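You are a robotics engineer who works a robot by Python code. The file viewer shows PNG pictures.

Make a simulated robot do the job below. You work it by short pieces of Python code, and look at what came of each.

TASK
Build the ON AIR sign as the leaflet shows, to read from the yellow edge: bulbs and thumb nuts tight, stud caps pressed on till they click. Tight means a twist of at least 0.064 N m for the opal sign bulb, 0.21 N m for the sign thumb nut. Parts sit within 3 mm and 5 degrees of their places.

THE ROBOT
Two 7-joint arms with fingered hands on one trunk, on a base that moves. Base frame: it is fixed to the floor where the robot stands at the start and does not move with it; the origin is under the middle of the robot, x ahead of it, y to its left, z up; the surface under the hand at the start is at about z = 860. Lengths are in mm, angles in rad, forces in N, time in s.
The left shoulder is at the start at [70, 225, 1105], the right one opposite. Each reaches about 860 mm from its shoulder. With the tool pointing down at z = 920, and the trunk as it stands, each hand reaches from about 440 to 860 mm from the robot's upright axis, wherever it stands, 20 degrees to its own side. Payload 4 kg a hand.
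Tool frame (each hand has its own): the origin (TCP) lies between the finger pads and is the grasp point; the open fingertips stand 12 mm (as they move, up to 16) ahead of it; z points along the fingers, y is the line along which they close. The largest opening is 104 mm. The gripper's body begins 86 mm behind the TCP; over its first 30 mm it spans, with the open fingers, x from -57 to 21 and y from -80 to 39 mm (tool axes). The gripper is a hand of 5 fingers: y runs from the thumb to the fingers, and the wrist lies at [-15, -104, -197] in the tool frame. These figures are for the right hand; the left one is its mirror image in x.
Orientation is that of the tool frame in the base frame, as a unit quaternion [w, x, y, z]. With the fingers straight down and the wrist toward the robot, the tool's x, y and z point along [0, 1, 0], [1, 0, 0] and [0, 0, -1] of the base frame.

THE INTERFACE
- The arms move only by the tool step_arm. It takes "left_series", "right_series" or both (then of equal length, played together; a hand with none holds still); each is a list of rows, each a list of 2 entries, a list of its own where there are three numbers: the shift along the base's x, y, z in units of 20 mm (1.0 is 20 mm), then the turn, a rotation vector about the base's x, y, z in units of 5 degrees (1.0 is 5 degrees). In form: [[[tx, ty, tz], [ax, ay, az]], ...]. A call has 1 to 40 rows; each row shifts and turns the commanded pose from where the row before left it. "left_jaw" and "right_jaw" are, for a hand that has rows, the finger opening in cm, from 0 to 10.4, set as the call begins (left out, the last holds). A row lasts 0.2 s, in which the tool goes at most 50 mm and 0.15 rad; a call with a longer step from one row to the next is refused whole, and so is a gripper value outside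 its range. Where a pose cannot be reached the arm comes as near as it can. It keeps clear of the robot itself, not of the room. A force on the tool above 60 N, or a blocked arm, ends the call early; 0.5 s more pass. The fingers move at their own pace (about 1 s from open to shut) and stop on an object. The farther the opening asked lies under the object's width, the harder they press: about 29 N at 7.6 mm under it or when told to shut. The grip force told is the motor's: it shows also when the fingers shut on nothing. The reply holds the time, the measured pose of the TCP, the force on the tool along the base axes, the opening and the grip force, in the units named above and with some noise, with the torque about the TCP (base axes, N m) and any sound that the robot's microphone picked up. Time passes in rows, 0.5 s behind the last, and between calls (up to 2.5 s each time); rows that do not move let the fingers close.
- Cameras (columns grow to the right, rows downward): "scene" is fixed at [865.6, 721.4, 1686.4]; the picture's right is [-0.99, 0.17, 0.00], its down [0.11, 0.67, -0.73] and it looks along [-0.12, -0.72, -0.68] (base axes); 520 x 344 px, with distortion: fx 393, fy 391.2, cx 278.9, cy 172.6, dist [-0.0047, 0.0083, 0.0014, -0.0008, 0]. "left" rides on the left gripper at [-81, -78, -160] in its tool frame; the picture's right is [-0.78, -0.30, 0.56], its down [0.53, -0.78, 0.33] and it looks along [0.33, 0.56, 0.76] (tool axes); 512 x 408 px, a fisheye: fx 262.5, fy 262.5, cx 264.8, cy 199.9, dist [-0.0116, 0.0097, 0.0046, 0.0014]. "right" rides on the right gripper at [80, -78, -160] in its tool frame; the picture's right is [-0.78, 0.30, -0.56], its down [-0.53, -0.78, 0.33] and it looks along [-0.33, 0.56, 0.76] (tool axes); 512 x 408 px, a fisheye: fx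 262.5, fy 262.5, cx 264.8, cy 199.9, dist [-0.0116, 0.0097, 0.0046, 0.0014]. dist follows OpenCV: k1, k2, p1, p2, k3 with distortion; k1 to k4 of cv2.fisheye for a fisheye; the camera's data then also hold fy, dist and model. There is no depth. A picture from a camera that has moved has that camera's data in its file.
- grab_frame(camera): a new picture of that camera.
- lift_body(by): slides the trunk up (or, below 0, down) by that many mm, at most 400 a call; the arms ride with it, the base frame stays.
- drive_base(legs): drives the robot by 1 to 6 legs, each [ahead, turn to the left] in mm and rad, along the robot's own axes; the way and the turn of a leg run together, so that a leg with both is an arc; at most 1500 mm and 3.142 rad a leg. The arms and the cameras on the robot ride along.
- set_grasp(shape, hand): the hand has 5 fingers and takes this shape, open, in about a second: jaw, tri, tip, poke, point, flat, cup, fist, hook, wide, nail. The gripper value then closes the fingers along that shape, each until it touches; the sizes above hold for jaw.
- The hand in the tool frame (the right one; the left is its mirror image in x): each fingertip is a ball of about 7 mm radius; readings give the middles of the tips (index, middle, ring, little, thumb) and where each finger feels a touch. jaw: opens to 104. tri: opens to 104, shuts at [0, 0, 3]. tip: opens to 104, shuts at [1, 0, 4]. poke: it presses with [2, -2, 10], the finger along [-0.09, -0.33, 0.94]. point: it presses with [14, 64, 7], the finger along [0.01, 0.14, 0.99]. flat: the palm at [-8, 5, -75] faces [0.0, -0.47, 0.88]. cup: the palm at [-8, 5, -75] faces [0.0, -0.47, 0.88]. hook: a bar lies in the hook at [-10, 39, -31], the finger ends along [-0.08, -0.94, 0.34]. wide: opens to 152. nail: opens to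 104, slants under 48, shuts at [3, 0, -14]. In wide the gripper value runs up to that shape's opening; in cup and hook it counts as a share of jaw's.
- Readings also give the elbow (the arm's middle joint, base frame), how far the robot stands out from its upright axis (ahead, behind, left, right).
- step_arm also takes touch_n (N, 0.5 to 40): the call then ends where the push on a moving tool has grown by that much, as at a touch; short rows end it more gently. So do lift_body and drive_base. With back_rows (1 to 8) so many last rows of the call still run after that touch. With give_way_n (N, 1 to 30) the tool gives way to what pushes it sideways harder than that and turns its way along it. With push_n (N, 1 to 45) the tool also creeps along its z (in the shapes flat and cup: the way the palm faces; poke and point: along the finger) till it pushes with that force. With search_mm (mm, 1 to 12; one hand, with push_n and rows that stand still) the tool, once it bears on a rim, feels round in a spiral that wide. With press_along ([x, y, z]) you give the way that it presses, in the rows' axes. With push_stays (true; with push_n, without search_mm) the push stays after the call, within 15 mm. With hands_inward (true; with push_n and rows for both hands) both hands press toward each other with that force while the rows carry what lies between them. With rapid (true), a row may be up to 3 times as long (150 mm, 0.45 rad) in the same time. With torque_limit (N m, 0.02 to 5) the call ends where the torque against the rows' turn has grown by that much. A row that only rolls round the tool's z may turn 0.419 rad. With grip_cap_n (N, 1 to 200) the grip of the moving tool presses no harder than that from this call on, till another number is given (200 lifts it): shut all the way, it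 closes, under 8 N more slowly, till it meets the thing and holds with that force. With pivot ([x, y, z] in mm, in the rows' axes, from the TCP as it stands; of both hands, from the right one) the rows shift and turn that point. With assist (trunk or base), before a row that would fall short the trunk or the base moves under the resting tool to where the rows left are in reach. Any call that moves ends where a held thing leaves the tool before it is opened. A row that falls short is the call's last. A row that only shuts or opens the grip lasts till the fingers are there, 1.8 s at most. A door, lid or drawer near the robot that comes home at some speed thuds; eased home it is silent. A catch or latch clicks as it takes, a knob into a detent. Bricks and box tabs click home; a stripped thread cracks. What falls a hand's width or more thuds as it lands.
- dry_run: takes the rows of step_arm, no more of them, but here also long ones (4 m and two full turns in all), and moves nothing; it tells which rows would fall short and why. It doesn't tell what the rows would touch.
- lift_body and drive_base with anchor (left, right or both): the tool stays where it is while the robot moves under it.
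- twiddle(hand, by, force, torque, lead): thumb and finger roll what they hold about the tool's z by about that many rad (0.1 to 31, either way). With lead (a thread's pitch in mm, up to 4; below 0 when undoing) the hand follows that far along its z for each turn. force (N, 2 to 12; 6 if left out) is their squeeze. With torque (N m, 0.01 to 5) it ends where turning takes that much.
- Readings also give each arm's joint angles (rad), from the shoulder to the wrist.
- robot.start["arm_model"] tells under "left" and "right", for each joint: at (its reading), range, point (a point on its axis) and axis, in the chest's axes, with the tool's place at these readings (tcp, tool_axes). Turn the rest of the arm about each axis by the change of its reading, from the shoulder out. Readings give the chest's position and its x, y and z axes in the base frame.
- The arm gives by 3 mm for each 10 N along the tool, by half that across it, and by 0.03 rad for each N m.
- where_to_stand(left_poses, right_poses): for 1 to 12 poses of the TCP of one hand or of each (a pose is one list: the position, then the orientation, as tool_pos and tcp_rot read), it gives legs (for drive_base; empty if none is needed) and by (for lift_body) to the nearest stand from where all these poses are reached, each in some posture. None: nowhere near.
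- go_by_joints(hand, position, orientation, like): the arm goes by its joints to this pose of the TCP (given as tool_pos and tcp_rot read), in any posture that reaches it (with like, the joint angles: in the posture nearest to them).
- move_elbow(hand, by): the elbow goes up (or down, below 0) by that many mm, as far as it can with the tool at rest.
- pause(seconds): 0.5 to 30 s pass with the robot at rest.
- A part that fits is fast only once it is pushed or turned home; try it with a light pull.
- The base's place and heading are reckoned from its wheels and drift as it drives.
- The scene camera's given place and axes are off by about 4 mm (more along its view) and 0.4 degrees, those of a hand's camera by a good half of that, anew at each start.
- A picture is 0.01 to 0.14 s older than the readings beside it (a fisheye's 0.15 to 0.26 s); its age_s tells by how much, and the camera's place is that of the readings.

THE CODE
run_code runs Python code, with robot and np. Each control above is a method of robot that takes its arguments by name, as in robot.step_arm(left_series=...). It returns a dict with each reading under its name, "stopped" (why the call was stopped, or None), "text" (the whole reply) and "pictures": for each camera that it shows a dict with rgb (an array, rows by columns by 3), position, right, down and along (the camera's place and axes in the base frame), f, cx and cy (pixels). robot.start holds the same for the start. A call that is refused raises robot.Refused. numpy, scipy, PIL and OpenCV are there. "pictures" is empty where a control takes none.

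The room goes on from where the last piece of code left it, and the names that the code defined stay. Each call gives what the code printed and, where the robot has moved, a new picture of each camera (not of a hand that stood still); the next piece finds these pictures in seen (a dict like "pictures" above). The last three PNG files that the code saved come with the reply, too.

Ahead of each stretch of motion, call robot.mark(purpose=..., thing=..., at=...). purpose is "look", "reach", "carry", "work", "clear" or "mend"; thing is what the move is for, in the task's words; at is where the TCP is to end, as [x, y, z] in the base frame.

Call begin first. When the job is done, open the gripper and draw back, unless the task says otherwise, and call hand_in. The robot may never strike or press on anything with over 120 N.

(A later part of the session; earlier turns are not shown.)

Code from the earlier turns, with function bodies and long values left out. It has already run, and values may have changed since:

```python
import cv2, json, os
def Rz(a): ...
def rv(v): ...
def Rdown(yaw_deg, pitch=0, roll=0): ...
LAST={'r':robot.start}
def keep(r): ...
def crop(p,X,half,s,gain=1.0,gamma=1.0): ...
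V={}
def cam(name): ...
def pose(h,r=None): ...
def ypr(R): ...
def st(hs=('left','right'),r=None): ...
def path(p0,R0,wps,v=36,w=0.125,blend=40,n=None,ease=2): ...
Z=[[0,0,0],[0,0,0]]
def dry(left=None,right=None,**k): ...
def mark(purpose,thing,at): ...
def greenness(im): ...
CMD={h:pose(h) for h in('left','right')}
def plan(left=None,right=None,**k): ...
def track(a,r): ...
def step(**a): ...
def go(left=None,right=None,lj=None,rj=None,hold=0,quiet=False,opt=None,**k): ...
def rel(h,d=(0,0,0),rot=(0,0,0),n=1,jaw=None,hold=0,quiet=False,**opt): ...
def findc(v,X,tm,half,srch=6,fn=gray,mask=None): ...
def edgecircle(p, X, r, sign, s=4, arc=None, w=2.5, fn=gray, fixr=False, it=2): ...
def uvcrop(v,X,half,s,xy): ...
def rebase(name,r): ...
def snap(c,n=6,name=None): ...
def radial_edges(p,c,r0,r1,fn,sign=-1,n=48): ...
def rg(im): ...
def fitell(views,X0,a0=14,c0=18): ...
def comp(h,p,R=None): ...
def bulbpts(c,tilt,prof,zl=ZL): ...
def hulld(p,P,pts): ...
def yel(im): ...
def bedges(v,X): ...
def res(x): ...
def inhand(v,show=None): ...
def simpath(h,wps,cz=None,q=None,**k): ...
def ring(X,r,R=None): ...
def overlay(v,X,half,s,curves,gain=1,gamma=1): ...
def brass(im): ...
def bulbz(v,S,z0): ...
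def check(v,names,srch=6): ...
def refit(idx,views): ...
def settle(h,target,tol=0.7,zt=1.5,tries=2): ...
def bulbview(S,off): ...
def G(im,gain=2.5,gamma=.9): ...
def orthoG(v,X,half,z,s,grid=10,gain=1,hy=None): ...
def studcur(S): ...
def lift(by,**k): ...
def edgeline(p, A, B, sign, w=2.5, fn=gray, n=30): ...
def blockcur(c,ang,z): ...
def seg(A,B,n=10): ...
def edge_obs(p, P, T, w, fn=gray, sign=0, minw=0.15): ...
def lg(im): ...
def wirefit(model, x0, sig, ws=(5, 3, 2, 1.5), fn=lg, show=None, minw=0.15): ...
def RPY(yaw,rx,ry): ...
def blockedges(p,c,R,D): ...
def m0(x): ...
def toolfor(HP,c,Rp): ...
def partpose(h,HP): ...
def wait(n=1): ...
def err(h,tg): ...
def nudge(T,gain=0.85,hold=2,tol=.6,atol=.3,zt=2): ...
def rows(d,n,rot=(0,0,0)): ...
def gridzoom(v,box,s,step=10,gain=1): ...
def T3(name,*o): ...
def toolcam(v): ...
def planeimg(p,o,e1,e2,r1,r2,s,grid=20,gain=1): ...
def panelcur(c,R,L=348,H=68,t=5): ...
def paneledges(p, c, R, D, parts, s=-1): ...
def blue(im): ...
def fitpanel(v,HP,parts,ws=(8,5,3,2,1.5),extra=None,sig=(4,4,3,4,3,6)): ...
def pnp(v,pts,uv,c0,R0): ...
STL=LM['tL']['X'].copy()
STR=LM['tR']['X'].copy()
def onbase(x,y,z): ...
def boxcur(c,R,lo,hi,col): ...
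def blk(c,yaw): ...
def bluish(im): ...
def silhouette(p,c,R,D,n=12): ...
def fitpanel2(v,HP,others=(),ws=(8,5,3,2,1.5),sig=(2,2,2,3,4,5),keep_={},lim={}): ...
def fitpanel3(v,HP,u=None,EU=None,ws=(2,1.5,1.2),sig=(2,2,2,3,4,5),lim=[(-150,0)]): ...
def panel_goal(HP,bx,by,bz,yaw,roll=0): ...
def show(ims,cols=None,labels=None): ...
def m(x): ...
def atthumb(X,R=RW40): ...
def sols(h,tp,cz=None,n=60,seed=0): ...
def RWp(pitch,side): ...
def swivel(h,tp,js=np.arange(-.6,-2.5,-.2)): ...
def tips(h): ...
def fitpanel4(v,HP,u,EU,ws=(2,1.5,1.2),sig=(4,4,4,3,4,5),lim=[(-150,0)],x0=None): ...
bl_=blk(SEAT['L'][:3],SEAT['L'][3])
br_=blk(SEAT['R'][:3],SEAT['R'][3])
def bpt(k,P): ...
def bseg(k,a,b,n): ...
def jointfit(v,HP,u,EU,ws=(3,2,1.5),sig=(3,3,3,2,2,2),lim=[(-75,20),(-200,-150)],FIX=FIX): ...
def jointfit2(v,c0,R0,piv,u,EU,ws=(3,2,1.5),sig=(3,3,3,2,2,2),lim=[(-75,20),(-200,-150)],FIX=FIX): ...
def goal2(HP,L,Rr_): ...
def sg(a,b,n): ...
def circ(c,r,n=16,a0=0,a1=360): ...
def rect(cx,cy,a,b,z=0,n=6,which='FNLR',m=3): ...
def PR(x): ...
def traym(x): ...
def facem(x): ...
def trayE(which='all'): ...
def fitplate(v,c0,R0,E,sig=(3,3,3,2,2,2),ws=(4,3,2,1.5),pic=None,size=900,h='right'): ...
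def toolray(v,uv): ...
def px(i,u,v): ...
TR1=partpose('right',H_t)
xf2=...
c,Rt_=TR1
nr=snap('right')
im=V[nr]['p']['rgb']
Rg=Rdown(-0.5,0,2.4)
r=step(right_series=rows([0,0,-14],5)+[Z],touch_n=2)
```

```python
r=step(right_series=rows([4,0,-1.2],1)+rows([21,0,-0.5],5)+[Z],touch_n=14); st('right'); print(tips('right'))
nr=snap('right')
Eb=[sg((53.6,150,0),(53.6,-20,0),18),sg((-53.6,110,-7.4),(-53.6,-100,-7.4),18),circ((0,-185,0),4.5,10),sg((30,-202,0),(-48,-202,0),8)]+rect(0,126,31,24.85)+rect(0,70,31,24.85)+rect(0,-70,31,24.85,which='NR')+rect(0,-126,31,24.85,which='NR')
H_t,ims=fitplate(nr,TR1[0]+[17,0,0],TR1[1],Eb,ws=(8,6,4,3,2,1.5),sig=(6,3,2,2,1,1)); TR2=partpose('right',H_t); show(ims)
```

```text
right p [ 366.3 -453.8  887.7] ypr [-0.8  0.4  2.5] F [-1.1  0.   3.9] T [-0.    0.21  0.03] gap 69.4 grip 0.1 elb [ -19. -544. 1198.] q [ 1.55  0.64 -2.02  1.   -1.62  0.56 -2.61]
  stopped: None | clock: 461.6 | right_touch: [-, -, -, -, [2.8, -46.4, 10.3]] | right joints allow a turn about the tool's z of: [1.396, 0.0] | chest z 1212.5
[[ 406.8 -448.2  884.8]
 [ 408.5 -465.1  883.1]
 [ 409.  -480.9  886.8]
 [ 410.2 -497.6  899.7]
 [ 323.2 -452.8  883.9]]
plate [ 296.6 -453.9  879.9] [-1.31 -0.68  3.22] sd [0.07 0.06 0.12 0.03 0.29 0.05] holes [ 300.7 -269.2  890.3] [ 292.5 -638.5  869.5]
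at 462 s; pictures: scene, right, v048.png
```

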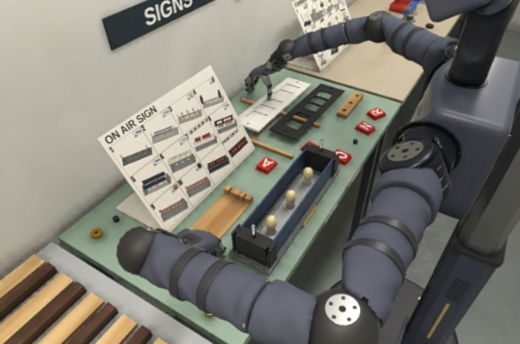

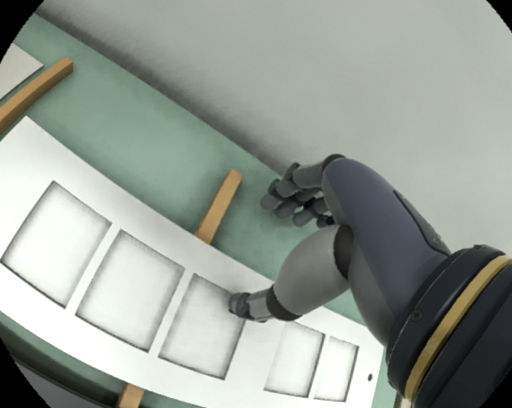

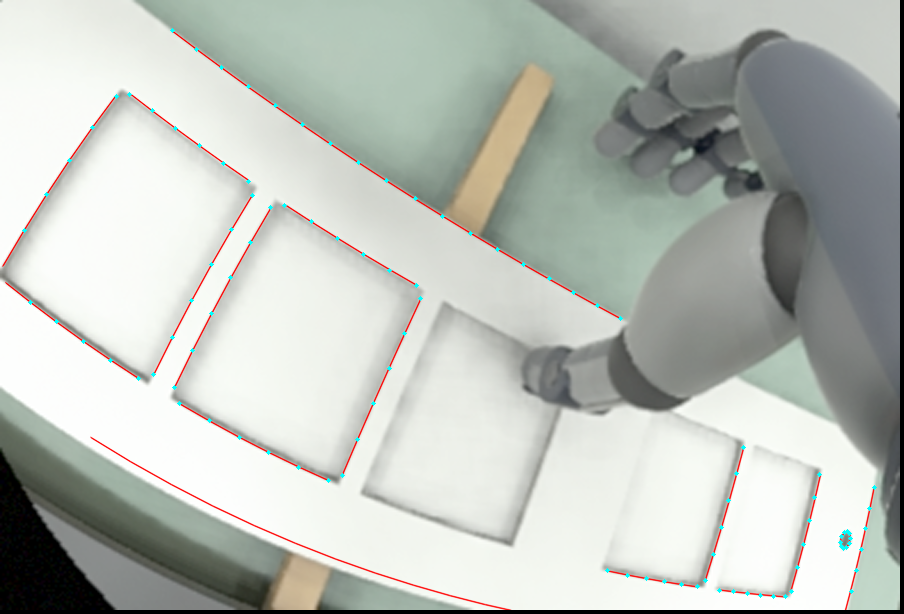

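```python
CMD['right']=pose('right')
Rg=Rdown(-1.3,0,3.1)
mark('reach','white letter tray',[297,-452,872.5])
step(right_series=rows([-4,0,12],2))
go(right=[(np.array([325,-452,903.]),Rg),(np.array([297,-452,897.]),Rg)],rj=119,hold=3,quiet=True,v=18); st('right'); print(tips('right'))
t_p=tips('right'); dx=296.8-(t_p[0,0]+t_p[4,0])/2; print(dx)
r=step(right_series=rows([np.clip(dx,-2,2)*.5,0,-8],1)+rows([0,0,-16.0],4)+[Z],touch_n=3); st('right'); print(tips('right'))
if pose('right')[0][2]<876:
    r=step(right_series=[Z]*4,right_jaw=9.4,grip_cap_n=14); st('right'); print(tips('right')); print(np.round(LAST['r']['right_fingertips'],1))
nr=snap('right'); im=V[nr]['p']['rgb']
show([cv2.resize(G(im[270:360,205:305],1.3,.7),None,fx=6,fy=6,interpolation=cv2.INTER_CUBIC),cv2.resize(G(im[140:230,250:350],1.3,.7),None,fx=6,fy=6,interpolation=cv2.INTER_CUBIC)],2)
```

```text
right p [ 298.  -452.6  893.2] ypr [-1.4  0.3  3. ] F [ 0.5 -0.9 -0.2] T [ 0.    0.   -0.02] gap 118.3 grip 0.1 elb [ -66. -594. 1222.] q [ 1.66  0.84 -2.1   1.41 -1.94  0.58 -2.24]
  stopped: None | clock: 464.3 | left_mean force: [0.03, 0.12, 0.06] | right_mean force: [-0.2, -0.08, 0.07] | right joints allow a turn about the tool's z of: [2.094, -0.175] | chest z 1213.7
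[[ 364.5 -448.4  896.3]
 [ 364.4 -465.5  893. ]
 [ 364.8 -481.3  896.4]
 [ 359.5 -497.8  914.9]
 [ 231.1 -452.1  895.1]]
-1.0
right p [ 297.1 -453.   871.2] ypr [-1.3  0.3  3.1] F [-0.3  0.7  0.2] T [ 0.01 -0.01 -0.03] gap 118.3 grip 0.1 elb [ -56. -592. 1213.] q [ 1.6   0.82 -2.11  1.37 -1.98  0.53 -2.2 ]
  stopped: None | clock: 466.0 | right joints allow a turn about the tool's z of: [1.92, -0.175] | chest z 1216.2
[[ 363.5 -448.6  874.4]
 [ 363.5 -465.8  871. ]
 [ 363.9 -481.6  874.4]
 [ 358.6 -498.1  892.9]
 [ 230.2 -452.6  873.1]]
right p [ 299.3 -452.8  872.9] ypr [-1.3  0.5  3.2] F [ 0.8 -0.3  3.2] T [0.04 0.03 0.  ] gap 104.2 grip 14.1 elb [ -57. -593. 1213.] q [ 1.61  0.82 -2.11  1.37 -1.98  0.53 -2.2 ]
  stopped: None | clock: 467.4 | left_mean force: [0.1, 0.06, -0.02] | right_mean force: [0.16, -0.36, 1.39] | right_touch: [[7.4, 54.6, -7.1], [-10.7, 54.3, 1.4], [-27.4, 53.5, -1.9], -, [0.6, -54.2, -6.8]] | right joints allow a turn about the tool's z of: [1.92, -0.175] | chest z 1216.3
[[ 360.7 -448.5  873.1]
 [ 358.1 -465.1  868.4]
 [ 358.2 -480.9  871.6]
 [ 350.  -497.8  886.9]
 [ 238.2 -451.7  870.6]]
[[  5.7  61.3   0.6]
 [-11.2  59.    4.4]
 [-26.8  59.5   0.3]
 [-43.   51.9 -16. ]
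 [ -0.4 -61.1   1.8]]
at 467 s; pictures: scene, right, v049.png
```

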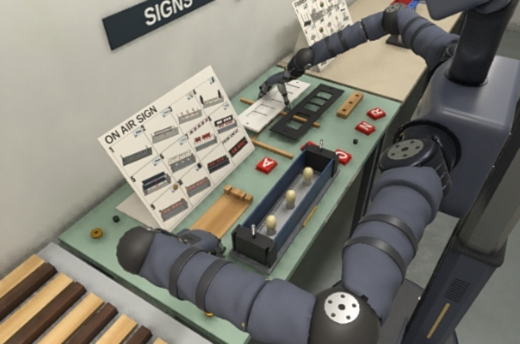

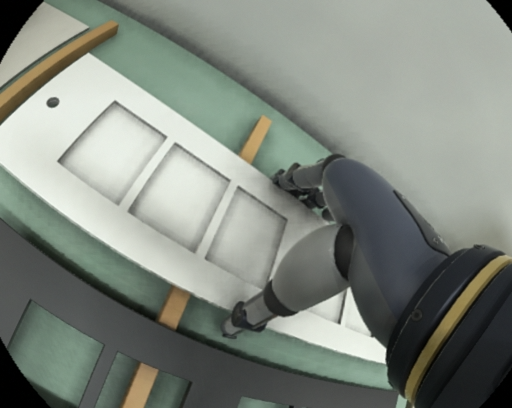

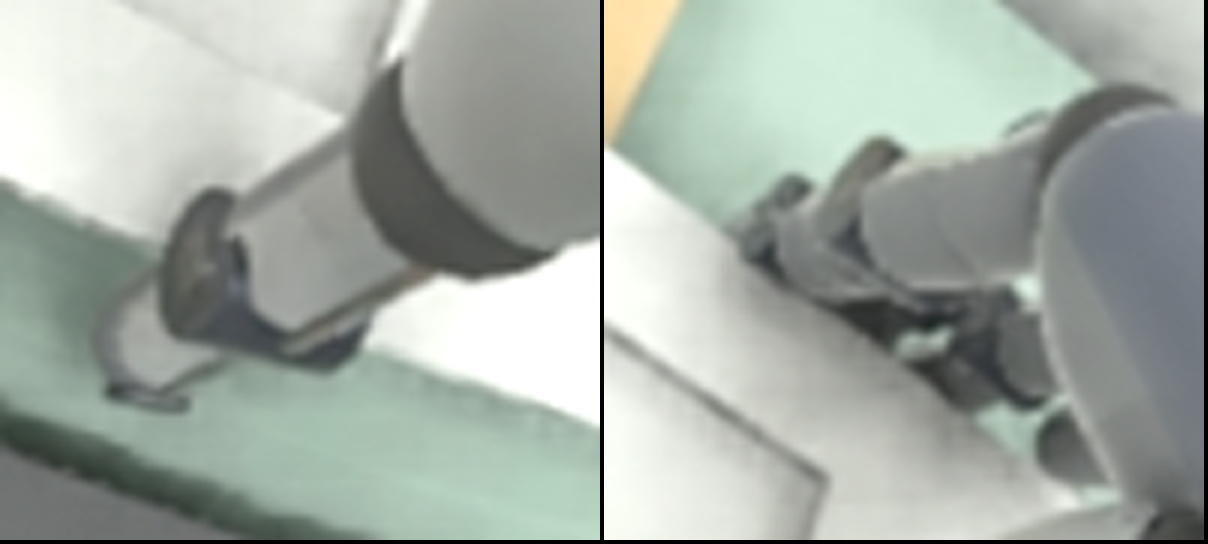

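```python
mark('carry','white letter tray',[3.4,-10.6,946])
t0=LAST['r']['clock']
r=step(right_series=rows([0,0,10],2)+[Z]*2)
for i in range(5):
    print(round(r['clock']-t0,1),r['stopped'],r['right_finger_gap'],r['right_gripper_force'],r.get('right_mean force'),r.get('right_touch'),np.round(pose('right')[0],1))
    if r['stopped']: break
    tc=r.get('right_touch')
    try:
        if tc[4][2]>-2.5: break
    except Exception as e: print(e); break
    r=keep(robot.pause(seconds=0.6))
st('right')
```

```text
0.9 None 103.9 14.0 [0.05, -0.07, -1.39] [[7.3, 52.7, -5.0], [-11.3, 53.7, 3.6], [-26.7, 52.5, 0.1], None, [0.1, -55.2, -0.2]] [ 298.3 -452.4  880.7]
right p [ 298.3 -452.4  880.7] ypr [-1.4  0.1  3.3] F [-0.5 -0.  -1.8] T [0.03 0.13 0.  ] gap 103.9 grip 14.0 elb [ -59. -591. 1218.] q [ 1.62  0.83 -2.11  1.39 -1.96  0.55 -2.22]
  stopped: None | clock: 468.3 | left_mean force: [0.07, 0.09, -0.44] | right_mean force: [0.05, -0.07, -1.39] | right_touch: [[7.3, 52.7, -5.0], [-11.3, 53.7, 3.6], [-26.7, 52.5, 0.1], -, [0.1, -55.2, -0.2]] | right joints allow a turn about the tool's z of: [2.094, -0.175] | chest z 1216.2
at 468 s; pictures: scene, right
```

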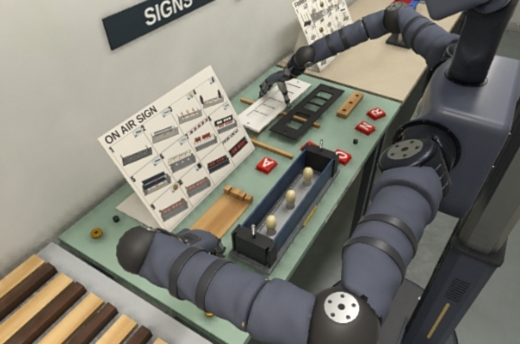

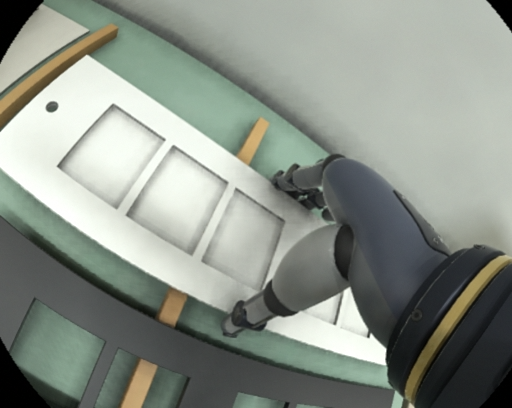

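```python
mark('mend','white letter tray',[298,-452.4,876])
r=keep(robot.pause(seconds=0.5)); print(r['right_touch'],tips('right'))
zt=tips('right')[4][2]; ang=np.degrees((zt-867.6)/116); print(ang)
ax_=Rz(np.radians(-1.3))@rv([np.radians(3.2),0,0])@np.array([0,-1.,0])
r=step(right_series=rows([0,0,-54*np.radians(ang)],4,ax_*ang)+[Z]*2); st('right'); print(tips('right'))
r=step(right_series=[Z]*3,right_jaw=9.3,grip_cap_n=200); st('right'); print(tips('right'))
```

```text
[[6.7, 53.0, -5.7], [-12.3, 53.4, 3.4], [-27.1, 53.8, -0.1], None, [0.5, -55.1, 0.3]] [[ 358.9 -448.2  879. ]
 [ 356.3 -465.4  876.7]
 [ 356.8 -480.3  878.4]
 [ 349.2 -497.5  894.5]
 [ 237.3 -451.1  878.9]]
5.581399211188169
right p [ 297.7 -452.7  881.7] ypr [-1.3  5.3  3.5] F [-1.6 -2.1  9.7] T [0.08 0.75 0.03] gap 103.8 grip 13.9 elb [ -70. -601. 1210.] q [ 1.59  0.87 -2.08  1.45 -2.2   0.52 -2.04]
  stopped: None | clock: 470.2 | left_mean force: [-0.11, 0.13, 0.05] | right_mean force: [-1.09, -0.44, 9.53] | right_touch: [[5.7, 52.8, -5.1], [-11.1, 52.9, 3.5], [-26.8, 53.0, -1.1], -, [-0.5, -54.5, -3.6]] | right joints allow a turn about the tool's z of: [2.269, -0.175] | chest z 1216.8
[[ 358.1 -448.3  885.2]
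 [ 355.8 -465.6  882.7]
 [ 355.2 -480.6  885.7]
 [ 347.1 -497.7  899.8]
 [ 235.  -452.4  874.9]]
right p [ 296.9 -450.9  882.4] ypr [-1.2  5.   3.5] F [-1.  -2.2 10.4] T [0.05 0.8  0.12] gap 103.7 grip 28.8 elb [ -71. -601. 1210.] q [ 1.59  0.87 -2.08  1.45 -2.19  0.52 -2.05]
  stopped: None | clock: 471.1 | left_mean force: [0.12, 0.3, -0.15] | right_mean force: [-2.38, 0.0, 11.21] | right_touch: [[5.8, 52.7, -4.8], [-11.9, 54.0, 3.7], [-27.8, 53.6, -0.3], -, [-0.1, -54.2, -1.2]] | right joints allow a turn about the tool's z of: [2.269, -0.175] | chest z 1216.7
[[ 357.1 -447.3  885.9]
 [ 355.  -463.7  883.1]
 [ 354.5 -478.7  886.2]
 [ 346.5 -495.9  900.2]
 [ 237.8 -450.4  875.6]]
at 471 s; pictures: scene, right
```

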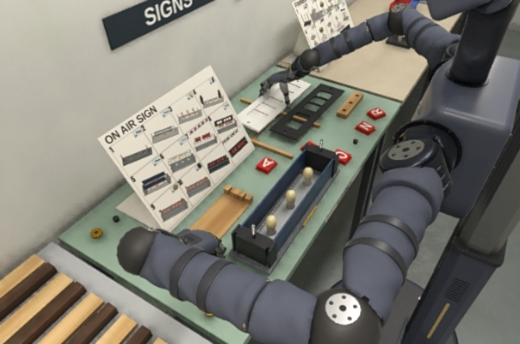

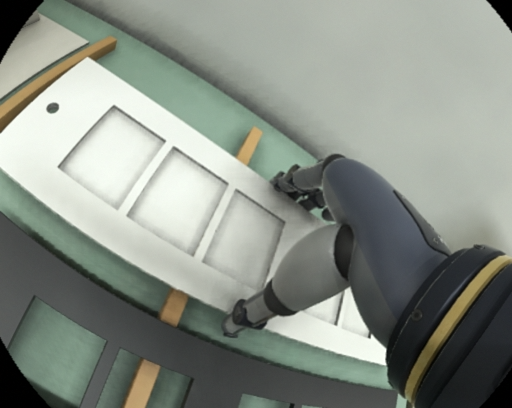

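```python
mark('mend','white letter tray',[297,-452,873])
print(CMD['right'][0],ypr(CMD['right'][1]))
go(right=[(np.array([298.0,-452.4,875.5]),Rdown(-1.3,1.5,2.5))],hold=0,quiet=True,v=6)
r=step(right_series=[Z]*3,right_jaw=11.7); 
go(right=[(np.array([297.5,-452.4,873.2]),Rdown(-1.3,3.2,0))],hold=3,quiet=True,v=4); st('right'); print(tips('right'))
nr=snap('right')
H_t,ims=fitplate(nr,TR2[0],TR2[1],trayE(),ws=(6,4,3,2,1.5),sig=(4,3,2,2,1,1)); TR3=partpose('right',H_t); show(ims)
```

```text
[ 296.5        -452.          877.73965517] [-1.61254828  5.57266893  3.11521148]
right p [ 297.9 -452.8  871.1] ypr [-1.1  3.6  0.1] F [-0.  -0.4  0.2] T [-0.01  0.03  0.  ] gap 115.5 grip 0.1 elb [ -59. -593. 1213.] q [ 1.59  0.83 -2.1   1.43 -2.2   0.56 -2.04]
  stopped: None | clock: 480.0 | left_mean force: [-0.07, 0.17, 0.04] | right_mean force: [0.24, -0.21, 0.19] | right joints allow a turn about the tool's z of: [2.094, -0.175] | chest z 1214.5
[[ 363.1 -447.8  876.3]
 [ 364.1 -464.7  875.7]
 [ 363.3 -482.2  876.9]
 [ 356.6 -496.9  896.7]
 [ 231.6 -451.8  868.5]]
plate [ 296.  -452.1  879.5] [-1.55 -0.38  3.5 ] sd [0.11 0.05 0.18 0.05 0.12 0.07] holes [ 300.9 -267.5  890.8] [ 291.1 -636.7  868.3]
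at 480 s; pictures: scene, right, v050.png
```

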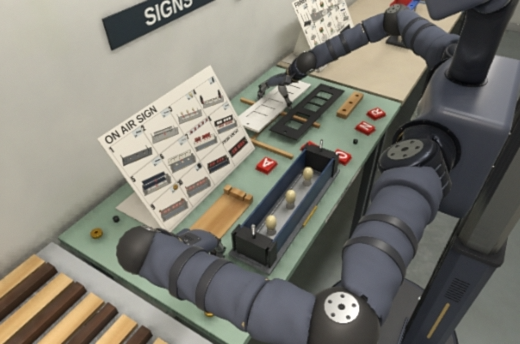

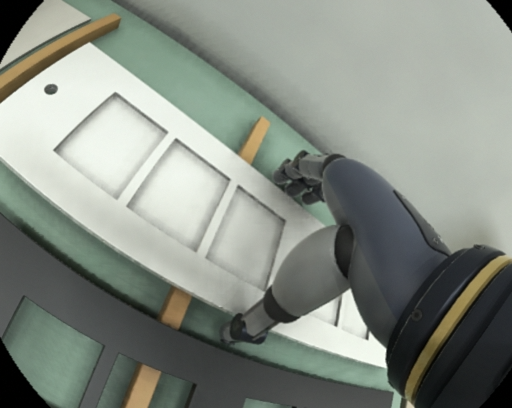

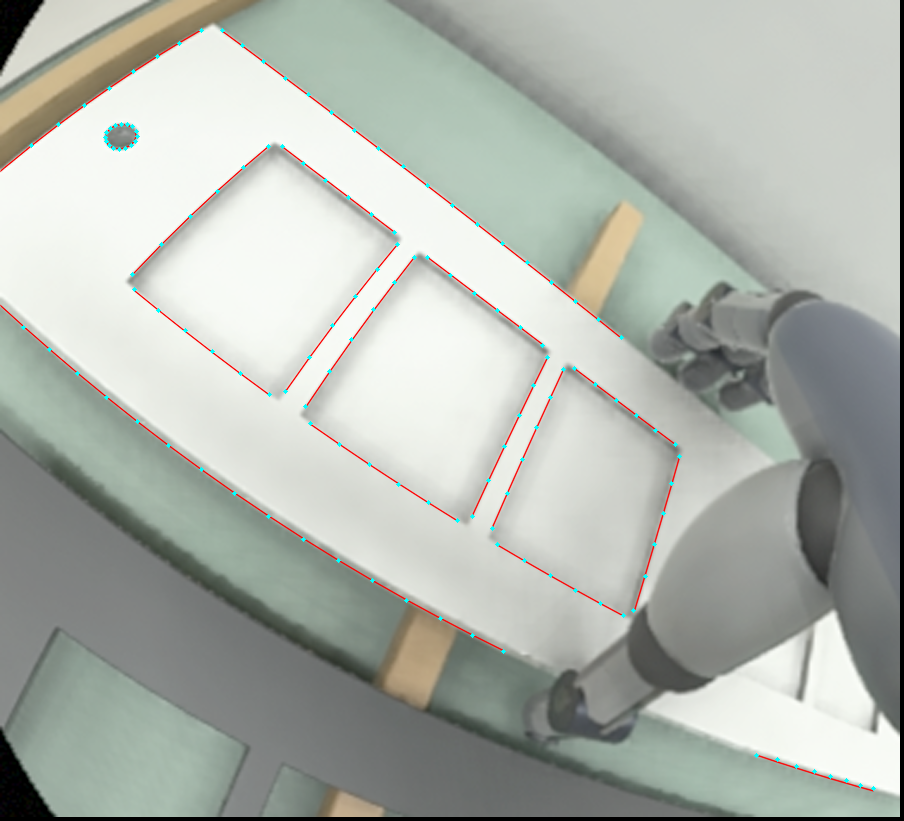

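```python
r=step(right_series=[Z]*4,right_jaw=9.3); st('right'); print(tips('right'))
mark('carry','white letter tray',[3.4,-10.6,946])
t0=LAST['r']['clock']
r=step(right_series=rows([0,0,12],2)+[Z]*2)
log=[]
for i in range(5):
    tc=r.get('right_touch')
    print(round(r['clock']-t0,1),r['stopped'],r['right_finger_gap'],r['right_gripper_force'],r.get('right_mean force'),r['right_ft_torque'],tc,np.round(pose('right')[0],1))
    if r['stopped']: break
    v=snap('right',n=1); log.append(v)
    try:
        if tc[4][2]>-4: break
    except Exception as e: print(e); break
    if i<4: r=keep(robot.pause(seconds=0.5))
try:
    if not r['stopped'] and tc[4][2]>-4: step(right_series=rows([0,0,-7],2))
except Exception as e: print(e)
H=H_t
for v in log:
    p,R=V[v]['pose']
    if v==log[0]: c0,R0=TR3[0]+[2,0,8],TR3[1]
    else: c0,R0=p+R@H[0],R@H[1]
    H,ims=fitplate(v,c0,R0,trayE(),ws=(6,4,3,2,1.5),sig=(4,3,4,2,3,3)); print('   in hand',np.round(H[0],2))
show(ims)
```

```text
right p [ 296.9 -452.9  872.4] ypr [-1.1  3.2  0.1] F [-1.9 -0.2  3.5] T [0.05 0.22 0.11] gap 101.5 grip 28.5 elb [ -62. -590. 1210.] q [ 1.6   0.83 -2.1   1.43 -2.18  0.56 -2.06]
  stopped: None | clock: 481.7 | left_mean force: [0.08, 0.05, -0.04] | right_mean force: [-1.05, 0.42, 1.66] | right_touch: [[6.3, 57.6, -3.9], [-11.3, 56.5, 2.0], [-27.8, 57.2, -2.5], -, [0.6, -49.8, -8.7]] | right joints allow a turn about the tool's z of: [2.094, -0.175] | chest z 1215.7
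[[ 358.4 -448.2  875. ]
 [ 357.8 -465.6  873.6]
 [ 356.7 -481.8  876.6]
 [ 350.6 -497.   894. ]
 [ 241.  -451.   866.8]]
1.3 None 101.9 29.4 [0.11, 0.31, -3.38] [0.02, 0.04, -0.02] [[5.9, 56.8, -3.9], [-11.1, 57.1, 2.5], [-28.0, 57.8, -2.7], None, [2.0, -51.8, -7.5]] [ 299.3 -453.9  883.3]
1.8 None 101.9 29.0 [0.25, 0.07, -3.41] [-0.02, -0.01, 0.02] [[7.6, 55.9, -4.2], [-11.8, 56.8, 2.2], [-27.7, 56.7, -1.2], None, [1.1, -50.6, -8.2]] [ 299.3 -453.7  883.2]
2.3 None 101.9 29.3 [-0.1, 0.21, -3.0] [-0.02, 0.03, 0.0] [[7.1, 56.1, -3.8], [-11.5, 57.2, 1.8], [-27.9, 56.3, -2.5], None, [0.4, -50.8, -8.3]] [ 299.3 -453.7  883.2]
2.8 None 101.9 29.1 [-0.09, -0.14, -3.59] [0.02, 0.01, 0.01] [[7.0, 56.6, -3.6], [-10.3, 57.1, 2.6], [-27.2, 57.1, -2.2], None, [0.8, -50.2, -7.9]] [ 299.3 -453.7  883.2]
3.3 None 101.6 28.7 [-0.07, -0.15, -3.67] [-0.01, 0.02, 0.02] [[6.8, 56.6, -2.7], [-11.2, 57.2, 1.9], [-26.5, 57.3, -2.2], None, [1.4, -50.9, -7.8]] [ 299.3 -453.7  883.1]
plate [ 301.3 -452.4  888.1] [-0.97 -4.73  2.24] sd [0.13 0.08 0.28 0.06 0.21 0.12] holes [ 303.8 -267.5  895.3] [ 298.8 -637.2  880.9]
   in hand [ 1.56  2.3  -4.68]
plate [ 302.5 -452.5  888.7] [-1.46 -1.22  1.07] sd [0.12 0.06 0.21 0.06 0.12 0.08] holes [ 307.1 -267.6  892.1] [ 297.8 -637.5  885.2]
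   in hand [ 1.24  3.52 -5.26]
plate [ 302.5 -452.6  888.7] [-1.35 -1.14  1.08] sd [0.12 0.06 0.2  0.05 0.12 0.08] holes [ 306.8 -267.7  892.2] [ 298.2 -637.5  885.2]
   in hand [ 1.21  3.55 -5.32]
plate [ 302.6 -452.5  888.7] [-1.36 -1.14  1.11] sd [0.12 0.06 0.2  0.05 0.12 0.08] holes [ 306.9 -267.6  892.3] [ 298.2 -637.4  885.1]
   in hand [ 1.23  3.53 -5.31]
plate [ 302.4 -452.4  888.6] [-1.31 -1.17  0.94] sd [0.1  0.06 0.19 0.05 0.12 0.08] holes [ 306.5 -267.5  891.7] [ 298.2 -637.3  885.6]
   in hand [ 1.4   3.42 -5.32]
at 485 s; pictures: scene, right, v051.png
```

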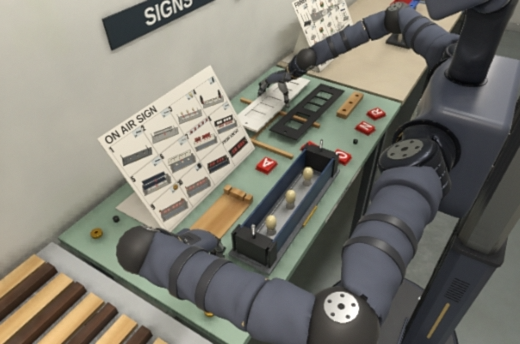

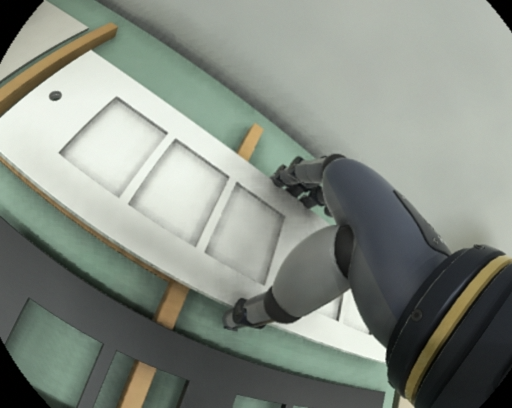

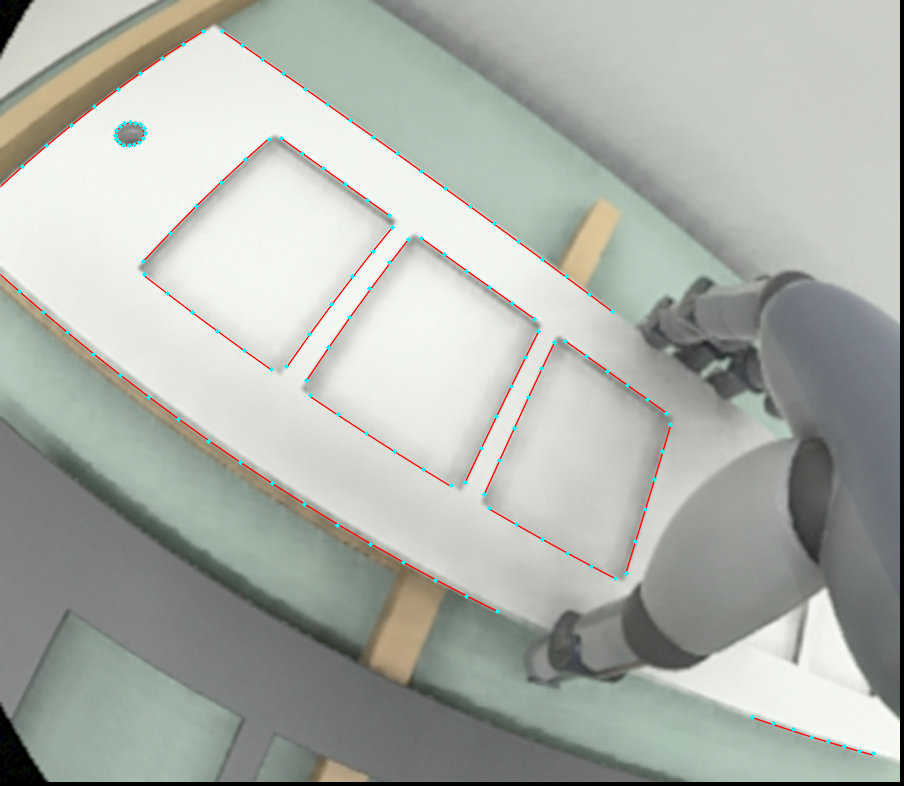

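```python
HT=H
v=snap('right',n=3); H,ims=fitplate(v,*partpose('right',HT),trayE(),ws=(3,2,1.5),sig=(2,2,2,1,1,1)); print('   in hand',np.round(H[0],2)); HT=H
def traypose(HT,c,yaw,roll=0,tilt=0):
    return toolfor(HT,c,Rz(np.radians(yaw))@rv([0,np.radians(tilt),0])@rv([np.radians(roll),0,0]))
wp=[traypose(HT,[296,-452,930],-1.3),traypose(HT,[240,-440,1000],-10),traypose(HT,[150,-370,1025],-55),traypose(HT,[70,-260,1025],-105),traypose(HT,[25,-120,1022],-155),traypose(HT,[3.4,-10.6,1004],-181)]
simpath('right',wp,v=24,w=.085)
pts=path(*CMD['right'],wp,v=24,w=.085); print(len(pts))
for p,R in pts[::3]:
    c=p+R@HT[0]; Rp=R@HT[1]; C=np.array([c+Rp@[a,b,-8] for a in(-54,54) for b in(-202,202)]); print(np.round(c),round(ypr(R)[0]),np.round(C[:,:2]).tolist())
```

```text
plate [ 302.3 -452.4  888.6] [-1.31 -1.18  0.95] sd [0.1  0.06 0.19 0.05 0.12 0.08] holes [ 306.5 -267.4  891.7] [ 298.2 -637.3  885.6]
   in hand [ 1.41  3.4  -5.31]
0 [ 297. -453.  893.] [ 1.65  0.85 -2.1   1.47 -2.14  0.6  -2.09] 0.0 0.0 elb [ -64. -596. 1222.]
3 [ 272. -449.  950.] [ 1.78  0.92 -2.1   1.64 -2.12  0.78 -2.05] 0.0 0.0 elb [ -85. -612. 1250.]
6 [ 227. -431.  994.] [ 1.89  0.96 -2.07  1.87 -2.17  1.08 -1.77] 0.0 0.0 elb [-100. -621. 1269.]
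9 [ 196. -408. 1006.] [ 1.91  0.89 -2.04  1.98 -2.17  1.35 -1.43] 0.0 0.0 elb [ -83. -605. 1280.]
12 [ 167. -384. 1014.] [ 1.91  0.78 -2.01  2.03 -2.07  1.59 -1.13] 0.0 0.0 elb [ -59. -580. 1289.]
15 [ 141. -357. 1019.] [ 1.89  0.66 -1.96  2.02 -1.91  1.79 -0.82] 0.0 0.0 elb [ -33. -547. 1292.]
18 [ 117. -325. 1020.] [ 1.85  0.53 -1.9   1.96 -1.73  1.93 -0.52] 0.0 0.0 elb [  -8. -510. 1289.]
21 [  95. -293. 1020.] [ 1.84  0.4  -1.89  1.88 -1.52  1.98 -0.22] 0.0 0.0 elb [   8. -472. 1292.]
24 [  74. -259. 1019.] [ 1.84  0.29 -1.89  1.78 -1.31  1.98  0.05] 0.0 0.0 elb [  19. -438. 1295.]
27 [  59. -221. 1019.] [ 1.81  0.2  -1.86  1.67 -1.14  1.97  0.31] 0.0 0.0 elb [  27. -407. 1287.]
30 [  46. -180. 1018.] [ 1.78  0.12 -1.84  1.55 -0.99  1.92  0.54] 0.0 0.0 elb [  32. -380. 1280.]
33 [  34. -139. 1017.] [ 1.76  0.05 -1.83  1.45 -0.86  1.85  0.77] 0.0 0.0 elb [  34. -358. 1273.]
36 [  22.  -90. 1012.] [ 1.74 -0.03 -1.82  1.36 -0.77  1.74  0.98] 0.0 0.0 elb [  34. -333. 1264.]
39 [  10.  -29. 1002.] [ 1.7  -0.13 -1.81  1.26 -0.71  1.59  1.19] 0.0 0.0 elb [  32. -301. 1253.]
end [ 1.69 -0.16 -1.81  1.23 -0.69  1.54  1.26] 0.0 0.0
42
[ 300. -451.  899.] -1 [[240.0, -651.0], [252.0, -248.0], [348.0, -655.0], [360.0, -251.0]]
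[ 275. -448.  956.] -4 [[205.0, -645.0], [237.0, -242.0], [313.0, -653.0], [345.0, -250.0]]
[ 230. -431. 1000.] -15 [[123.0, -610.0], [234.0, -222.0], [227.0, -640.0], [338.0, -251.0]]
[ 199. -408. 1011.] -30 [[50.0, -555.0], [255.0, -207.0], [143.0, -610.0], [348.0, -261.0]]
[ 170. -385. 1019.] -44 [[-11.0, -490.0], [275.0, -204.0], [66.0, -566.0], [351.0, -281.0]]
[ 144. -359. 1024.] -59 [[-58.0, -414.0], [290.0, -210.0], [-3.0, -508.0], [345.0, -303.0]]
[ 120. -328. 1025.] -74 [[-90.0, -331.0], [299.0, -221.0], [-60.0, -435.0], [329.0, -325.0]]
[  96. -296. 1025.] -88 [[-107.0, -246.0], [297.0, -238.0], [-105.0, -354.0], [299.0, -346.0]]
[  75. -262. 1025.] -103 [[-109.0, -163.0], [284.0, -256.0], [-134.0, -268.0], [259.0, -361.0]]
[  58. -224. 1024.] -117 [[-95.0, -82.0], [262.0, -271.0], [-145.0, -177.0], [212.0, -366.0]]
[  45. -183. 1023.] -132 [[-67.0, -7.0], [231.0, -280.0], [-140.0, -87.0], [158.0, -360.0]]
[  32. -142. 1022.] -146 [[-33.0, 57.0], [187.0, -282.0], [-123.0, -2.0], [97.0, -341.0]]
[  19.  -92. 1017.] -161 [[7.0, 117.0], [135.0, -267.0], [-96.0, 83.0], [32.0, -301.0]]
[   7.  -31. 1007.] -176 [[48.0, 174.0], [75.0, -229.0], [-60.0, 167.0], [-33.0, -236.0]]
at 485 s; pictures: none, as the robot has not moved
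```

```python
wp=[traypose(HT,[298,-452,930],-1.3),traypose(HT,[250,-440,990],-10),traypose(HT,[165,-375,1008],-55),traypose(HT,[90,-265,1010],-105),traypose(HT,[35,-125,1010],-155),traypose(HT,[3.4,-10.6,1001],-181)]
kw=dict(v=27,w=.097,ease=3)
print(len(path(*CMD['right'],wp,**kw)))
simpath('right',wp,**kw); dry(right=wp,**kw)
print(CMD['right'][0]-pose('right')[0])
```

```text
38
0 [ 297. -453.  892.] [ 1.64  0.85 -2.1   1.46 -2.14  0.6  -2.09] 0.0 0.0 elb [ -63. -596. 1222.]
3 [ 277. -449.  947.] [ 1.77  0.91 -2.1   1.62 -2.11  0.77 -2.06] 0.0 0.0 elb [ -81. -609. 1249.]
6 [ 231. -428.  986.] [ 1.87  0.93 -2.07  1.86 -2.19  1.11 -1.7 ] 0.0 0.0 elb [ -91. -614. 1267.]
9 [ 199. -403.  995.] [ 1.87  0.84 -2.04  1.95 -2.17  1.4  -1.34] 0.0 0.0 elb [ -69. -593. 1276.]
12 [ 169. -376. 1000.] [ 1.86  0.71 -1.99  1.97 -2.04  1.65 -1.01] 0.0 0.0 elb [ -42. -563. 1281.]
15 [ 143. -343. 1003.] [ 1.82  0.57 -1.93  1.93 -1.86  1.85 -0.68] 0.0 0.0 elb [ -14. -524. 1279.]
18 [ 119. -307. 1004.] [ 1.77  0.44 -1.87  1.84 -1.66  1.98 -0.35] 0.0 0.0 elb [   8. -484. 1271.]
21 [  96. -269. 1004.] [ 1.8   0.31 -1.9   1.73 -1.4   1.98 -0.04] 0.0 0.0 elb [  21. -443. 1280.]
24 [  76. -226. 1005.] [ 1.77  0.2  -1.87  1.61 -1.2   1.97  0.25] 0.0 0.0 elb [  29. -408. 1274.]
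27 [  59. -180. 1005.] [ 1.74  0.11 -1.84  1.49 -1.03  1.93  0.53] 0.0 0.0 elb [  34. -379. 1265.]
30 [  41. -132. 1004.] [ 1.71  0.04 -1.82  1.4  -0.89  1.84  0.8 ] 0.0 0.0 elb [  36. -355. 1258.]
33 [  23.  -69. 1000.] [ 1.69 -0.06 -1.8   1.31 -0.78  1.7   1.06] 0.0 0.0 elb [  35. -322. 1249.]
36 [  8. -15. 996.] [ 1.67 -0.14 -1.79  1.24 -0.73  1.57  1.25] 0.0 0.0 elb [  32. -295. 1242.]
end [ 1.67 -0.15 -1.79  1.23 -0.73  1.55  1.28] 0.0 0.0
38 rows: every row is in reach
right fingertips at the last pose, as now bent (base frame): [[644.0, 26.0, 995.0], [656.0, 40.0, 995.0], [667.0, 52.0, 998.0], [681.0, 60.0, 1016.0], [739.0, -43.0, 989.0]]
[-1.77223971  1.34269522  2.1       ]
at 485 s; pictures: scene
```

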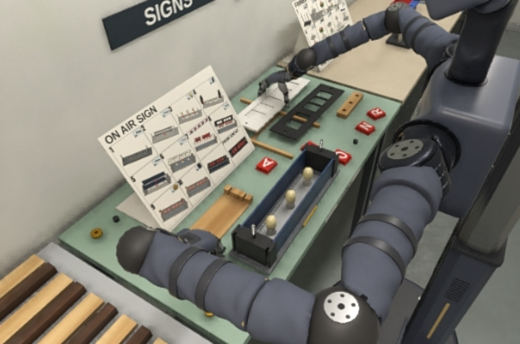

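```python
wp[-1]=traypose(HT,[3.4,-10.6,1003],-181)
mark('carry','white letter tray',wp[-1][0]+[0,0,-50])
r=go(right=wp,hold=2,**kw)
if not r['stopped']:
    wait()
    nr=snap('right',n=4); nl=snap('left',n=4)
    H,ims=fitplate(nr,*partpose('right',HT),trayE(),ws=(3,2,1.5),sig=(2,2,2,1,1,1)); print('   in hand',np.round(H[0],2)); HT=H
    show(ims+[cv2.resize(cam(nl)['rgb'],None,fx=1.8,fy=1.8,interpolation=cv2.INTER_CUBIC)],2)
```

```text
right p [  8.5  -9.3 995.1] ypr [179.7   2.7  -0.9] F [-0.4  0.  -3.8] T [ 0.02  0.01 -0.01] gap 101.7 grip 29.0 elb [  32. -294. 1210.] q [ 1.57 -0.14 -1.66  1.22 -0.86  1.63  1.34]
  stopped: None | clock: 493.3 | left_mean force: [0.37, 0.31, -0.12] | right_mean force: [-0.18, 0.06, -3.1] | right_touch: [[7.0, 56.2, -2.4], [-10.9, 55.2, 1.2], [-28.7, 54.8, -1.0], -, [-0.5, -52.0, -6.5]] | right joints allow a turn about the tool's z of: [1.92, -0.873] | chest z 1213.5
plate [  7.  -11.2 999.2] [178.66  -0.4   -0.76] sd [0.11 0.06 0.2  0.05 0.13 0.08] holes [   2.7 -196.1  996.8] [  11.4  173.7 1001.7]
   in hand [ 1.72  1.75 -4.28]
at 494 s; pictures: scene, right, v052.png
```

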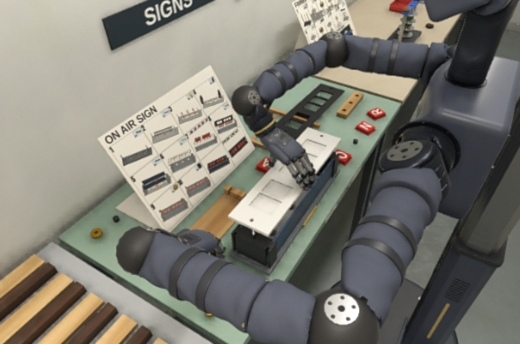

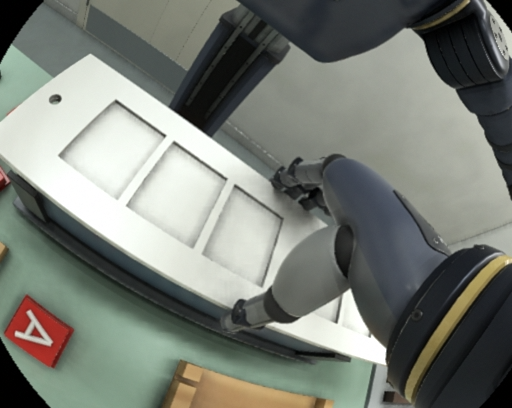

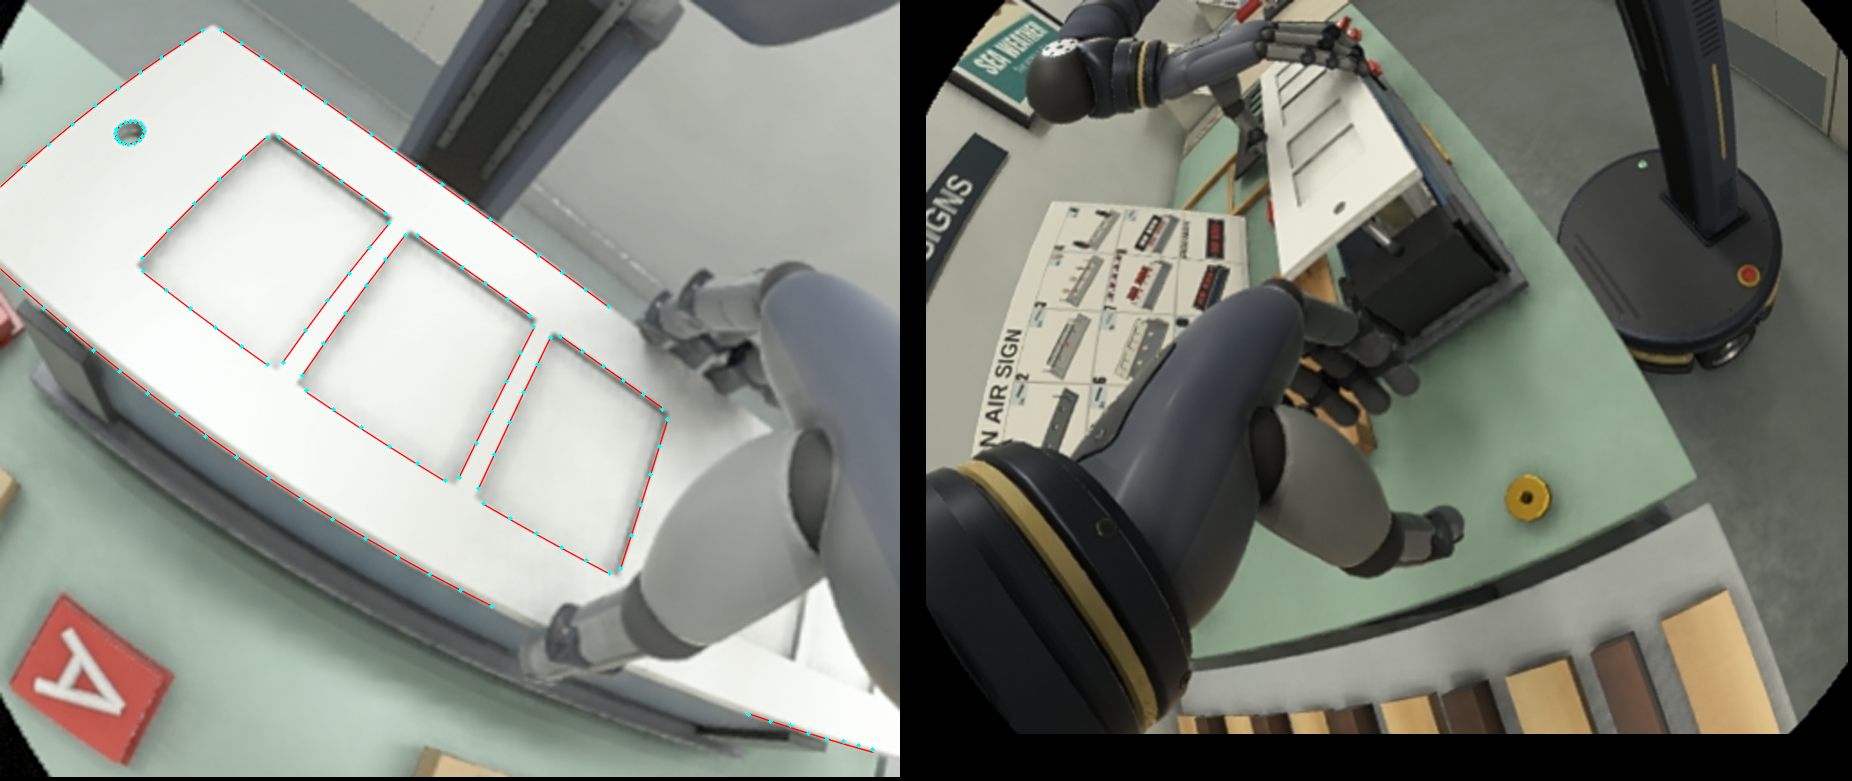

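```python
check(nr,['A','O','I']); check(nl,['nut1'])
c,Rp=partpose('right',HT)
def platecur(c,Rp,th=7.7,col=(255,0,0),hr=4.5):
    f=lambda P:np.array(P,float)@Rp.T+c
    o=[(f(np.concatenate([sg((53.6,202,z),(53.6,-202,z),30),sg((53.6,-202,z),(-53.6,-202,z),8),sg((-53.6,-202,z),(-53.6,202,z),30),sg((-53.6,202,z),(53.6,202,z),8)])),col) for z in(0,-th)]
    return o+[(f(circ((0,s*185,z),hr)),col) for s in(1,-1) for z in (0,-th)]
def stud(S): return [(circ(np.r_[S[:2],z],3.6),(255,0,255)) for z in(985,965,950,942)]
pc=platecur(c,Rp)
show([overlay(nl,[8,185,975],48,7,pc+bl_+stud(STL),1.3,.6),overlay(nr,[2,-196,995],20,16,pc+stud(STR),1.0,.8),overlay(nr,[55,-185,915],40,8,br_+pc,1.5,.55),crop(cam(nr),[2,-196,995],12,26,1.0,.8)],2)
```

```text
R_111 A [0.2 0.5]
L_112 nut1 [-0.9 -0.4]
at 494 s; pictures: v053.png
```

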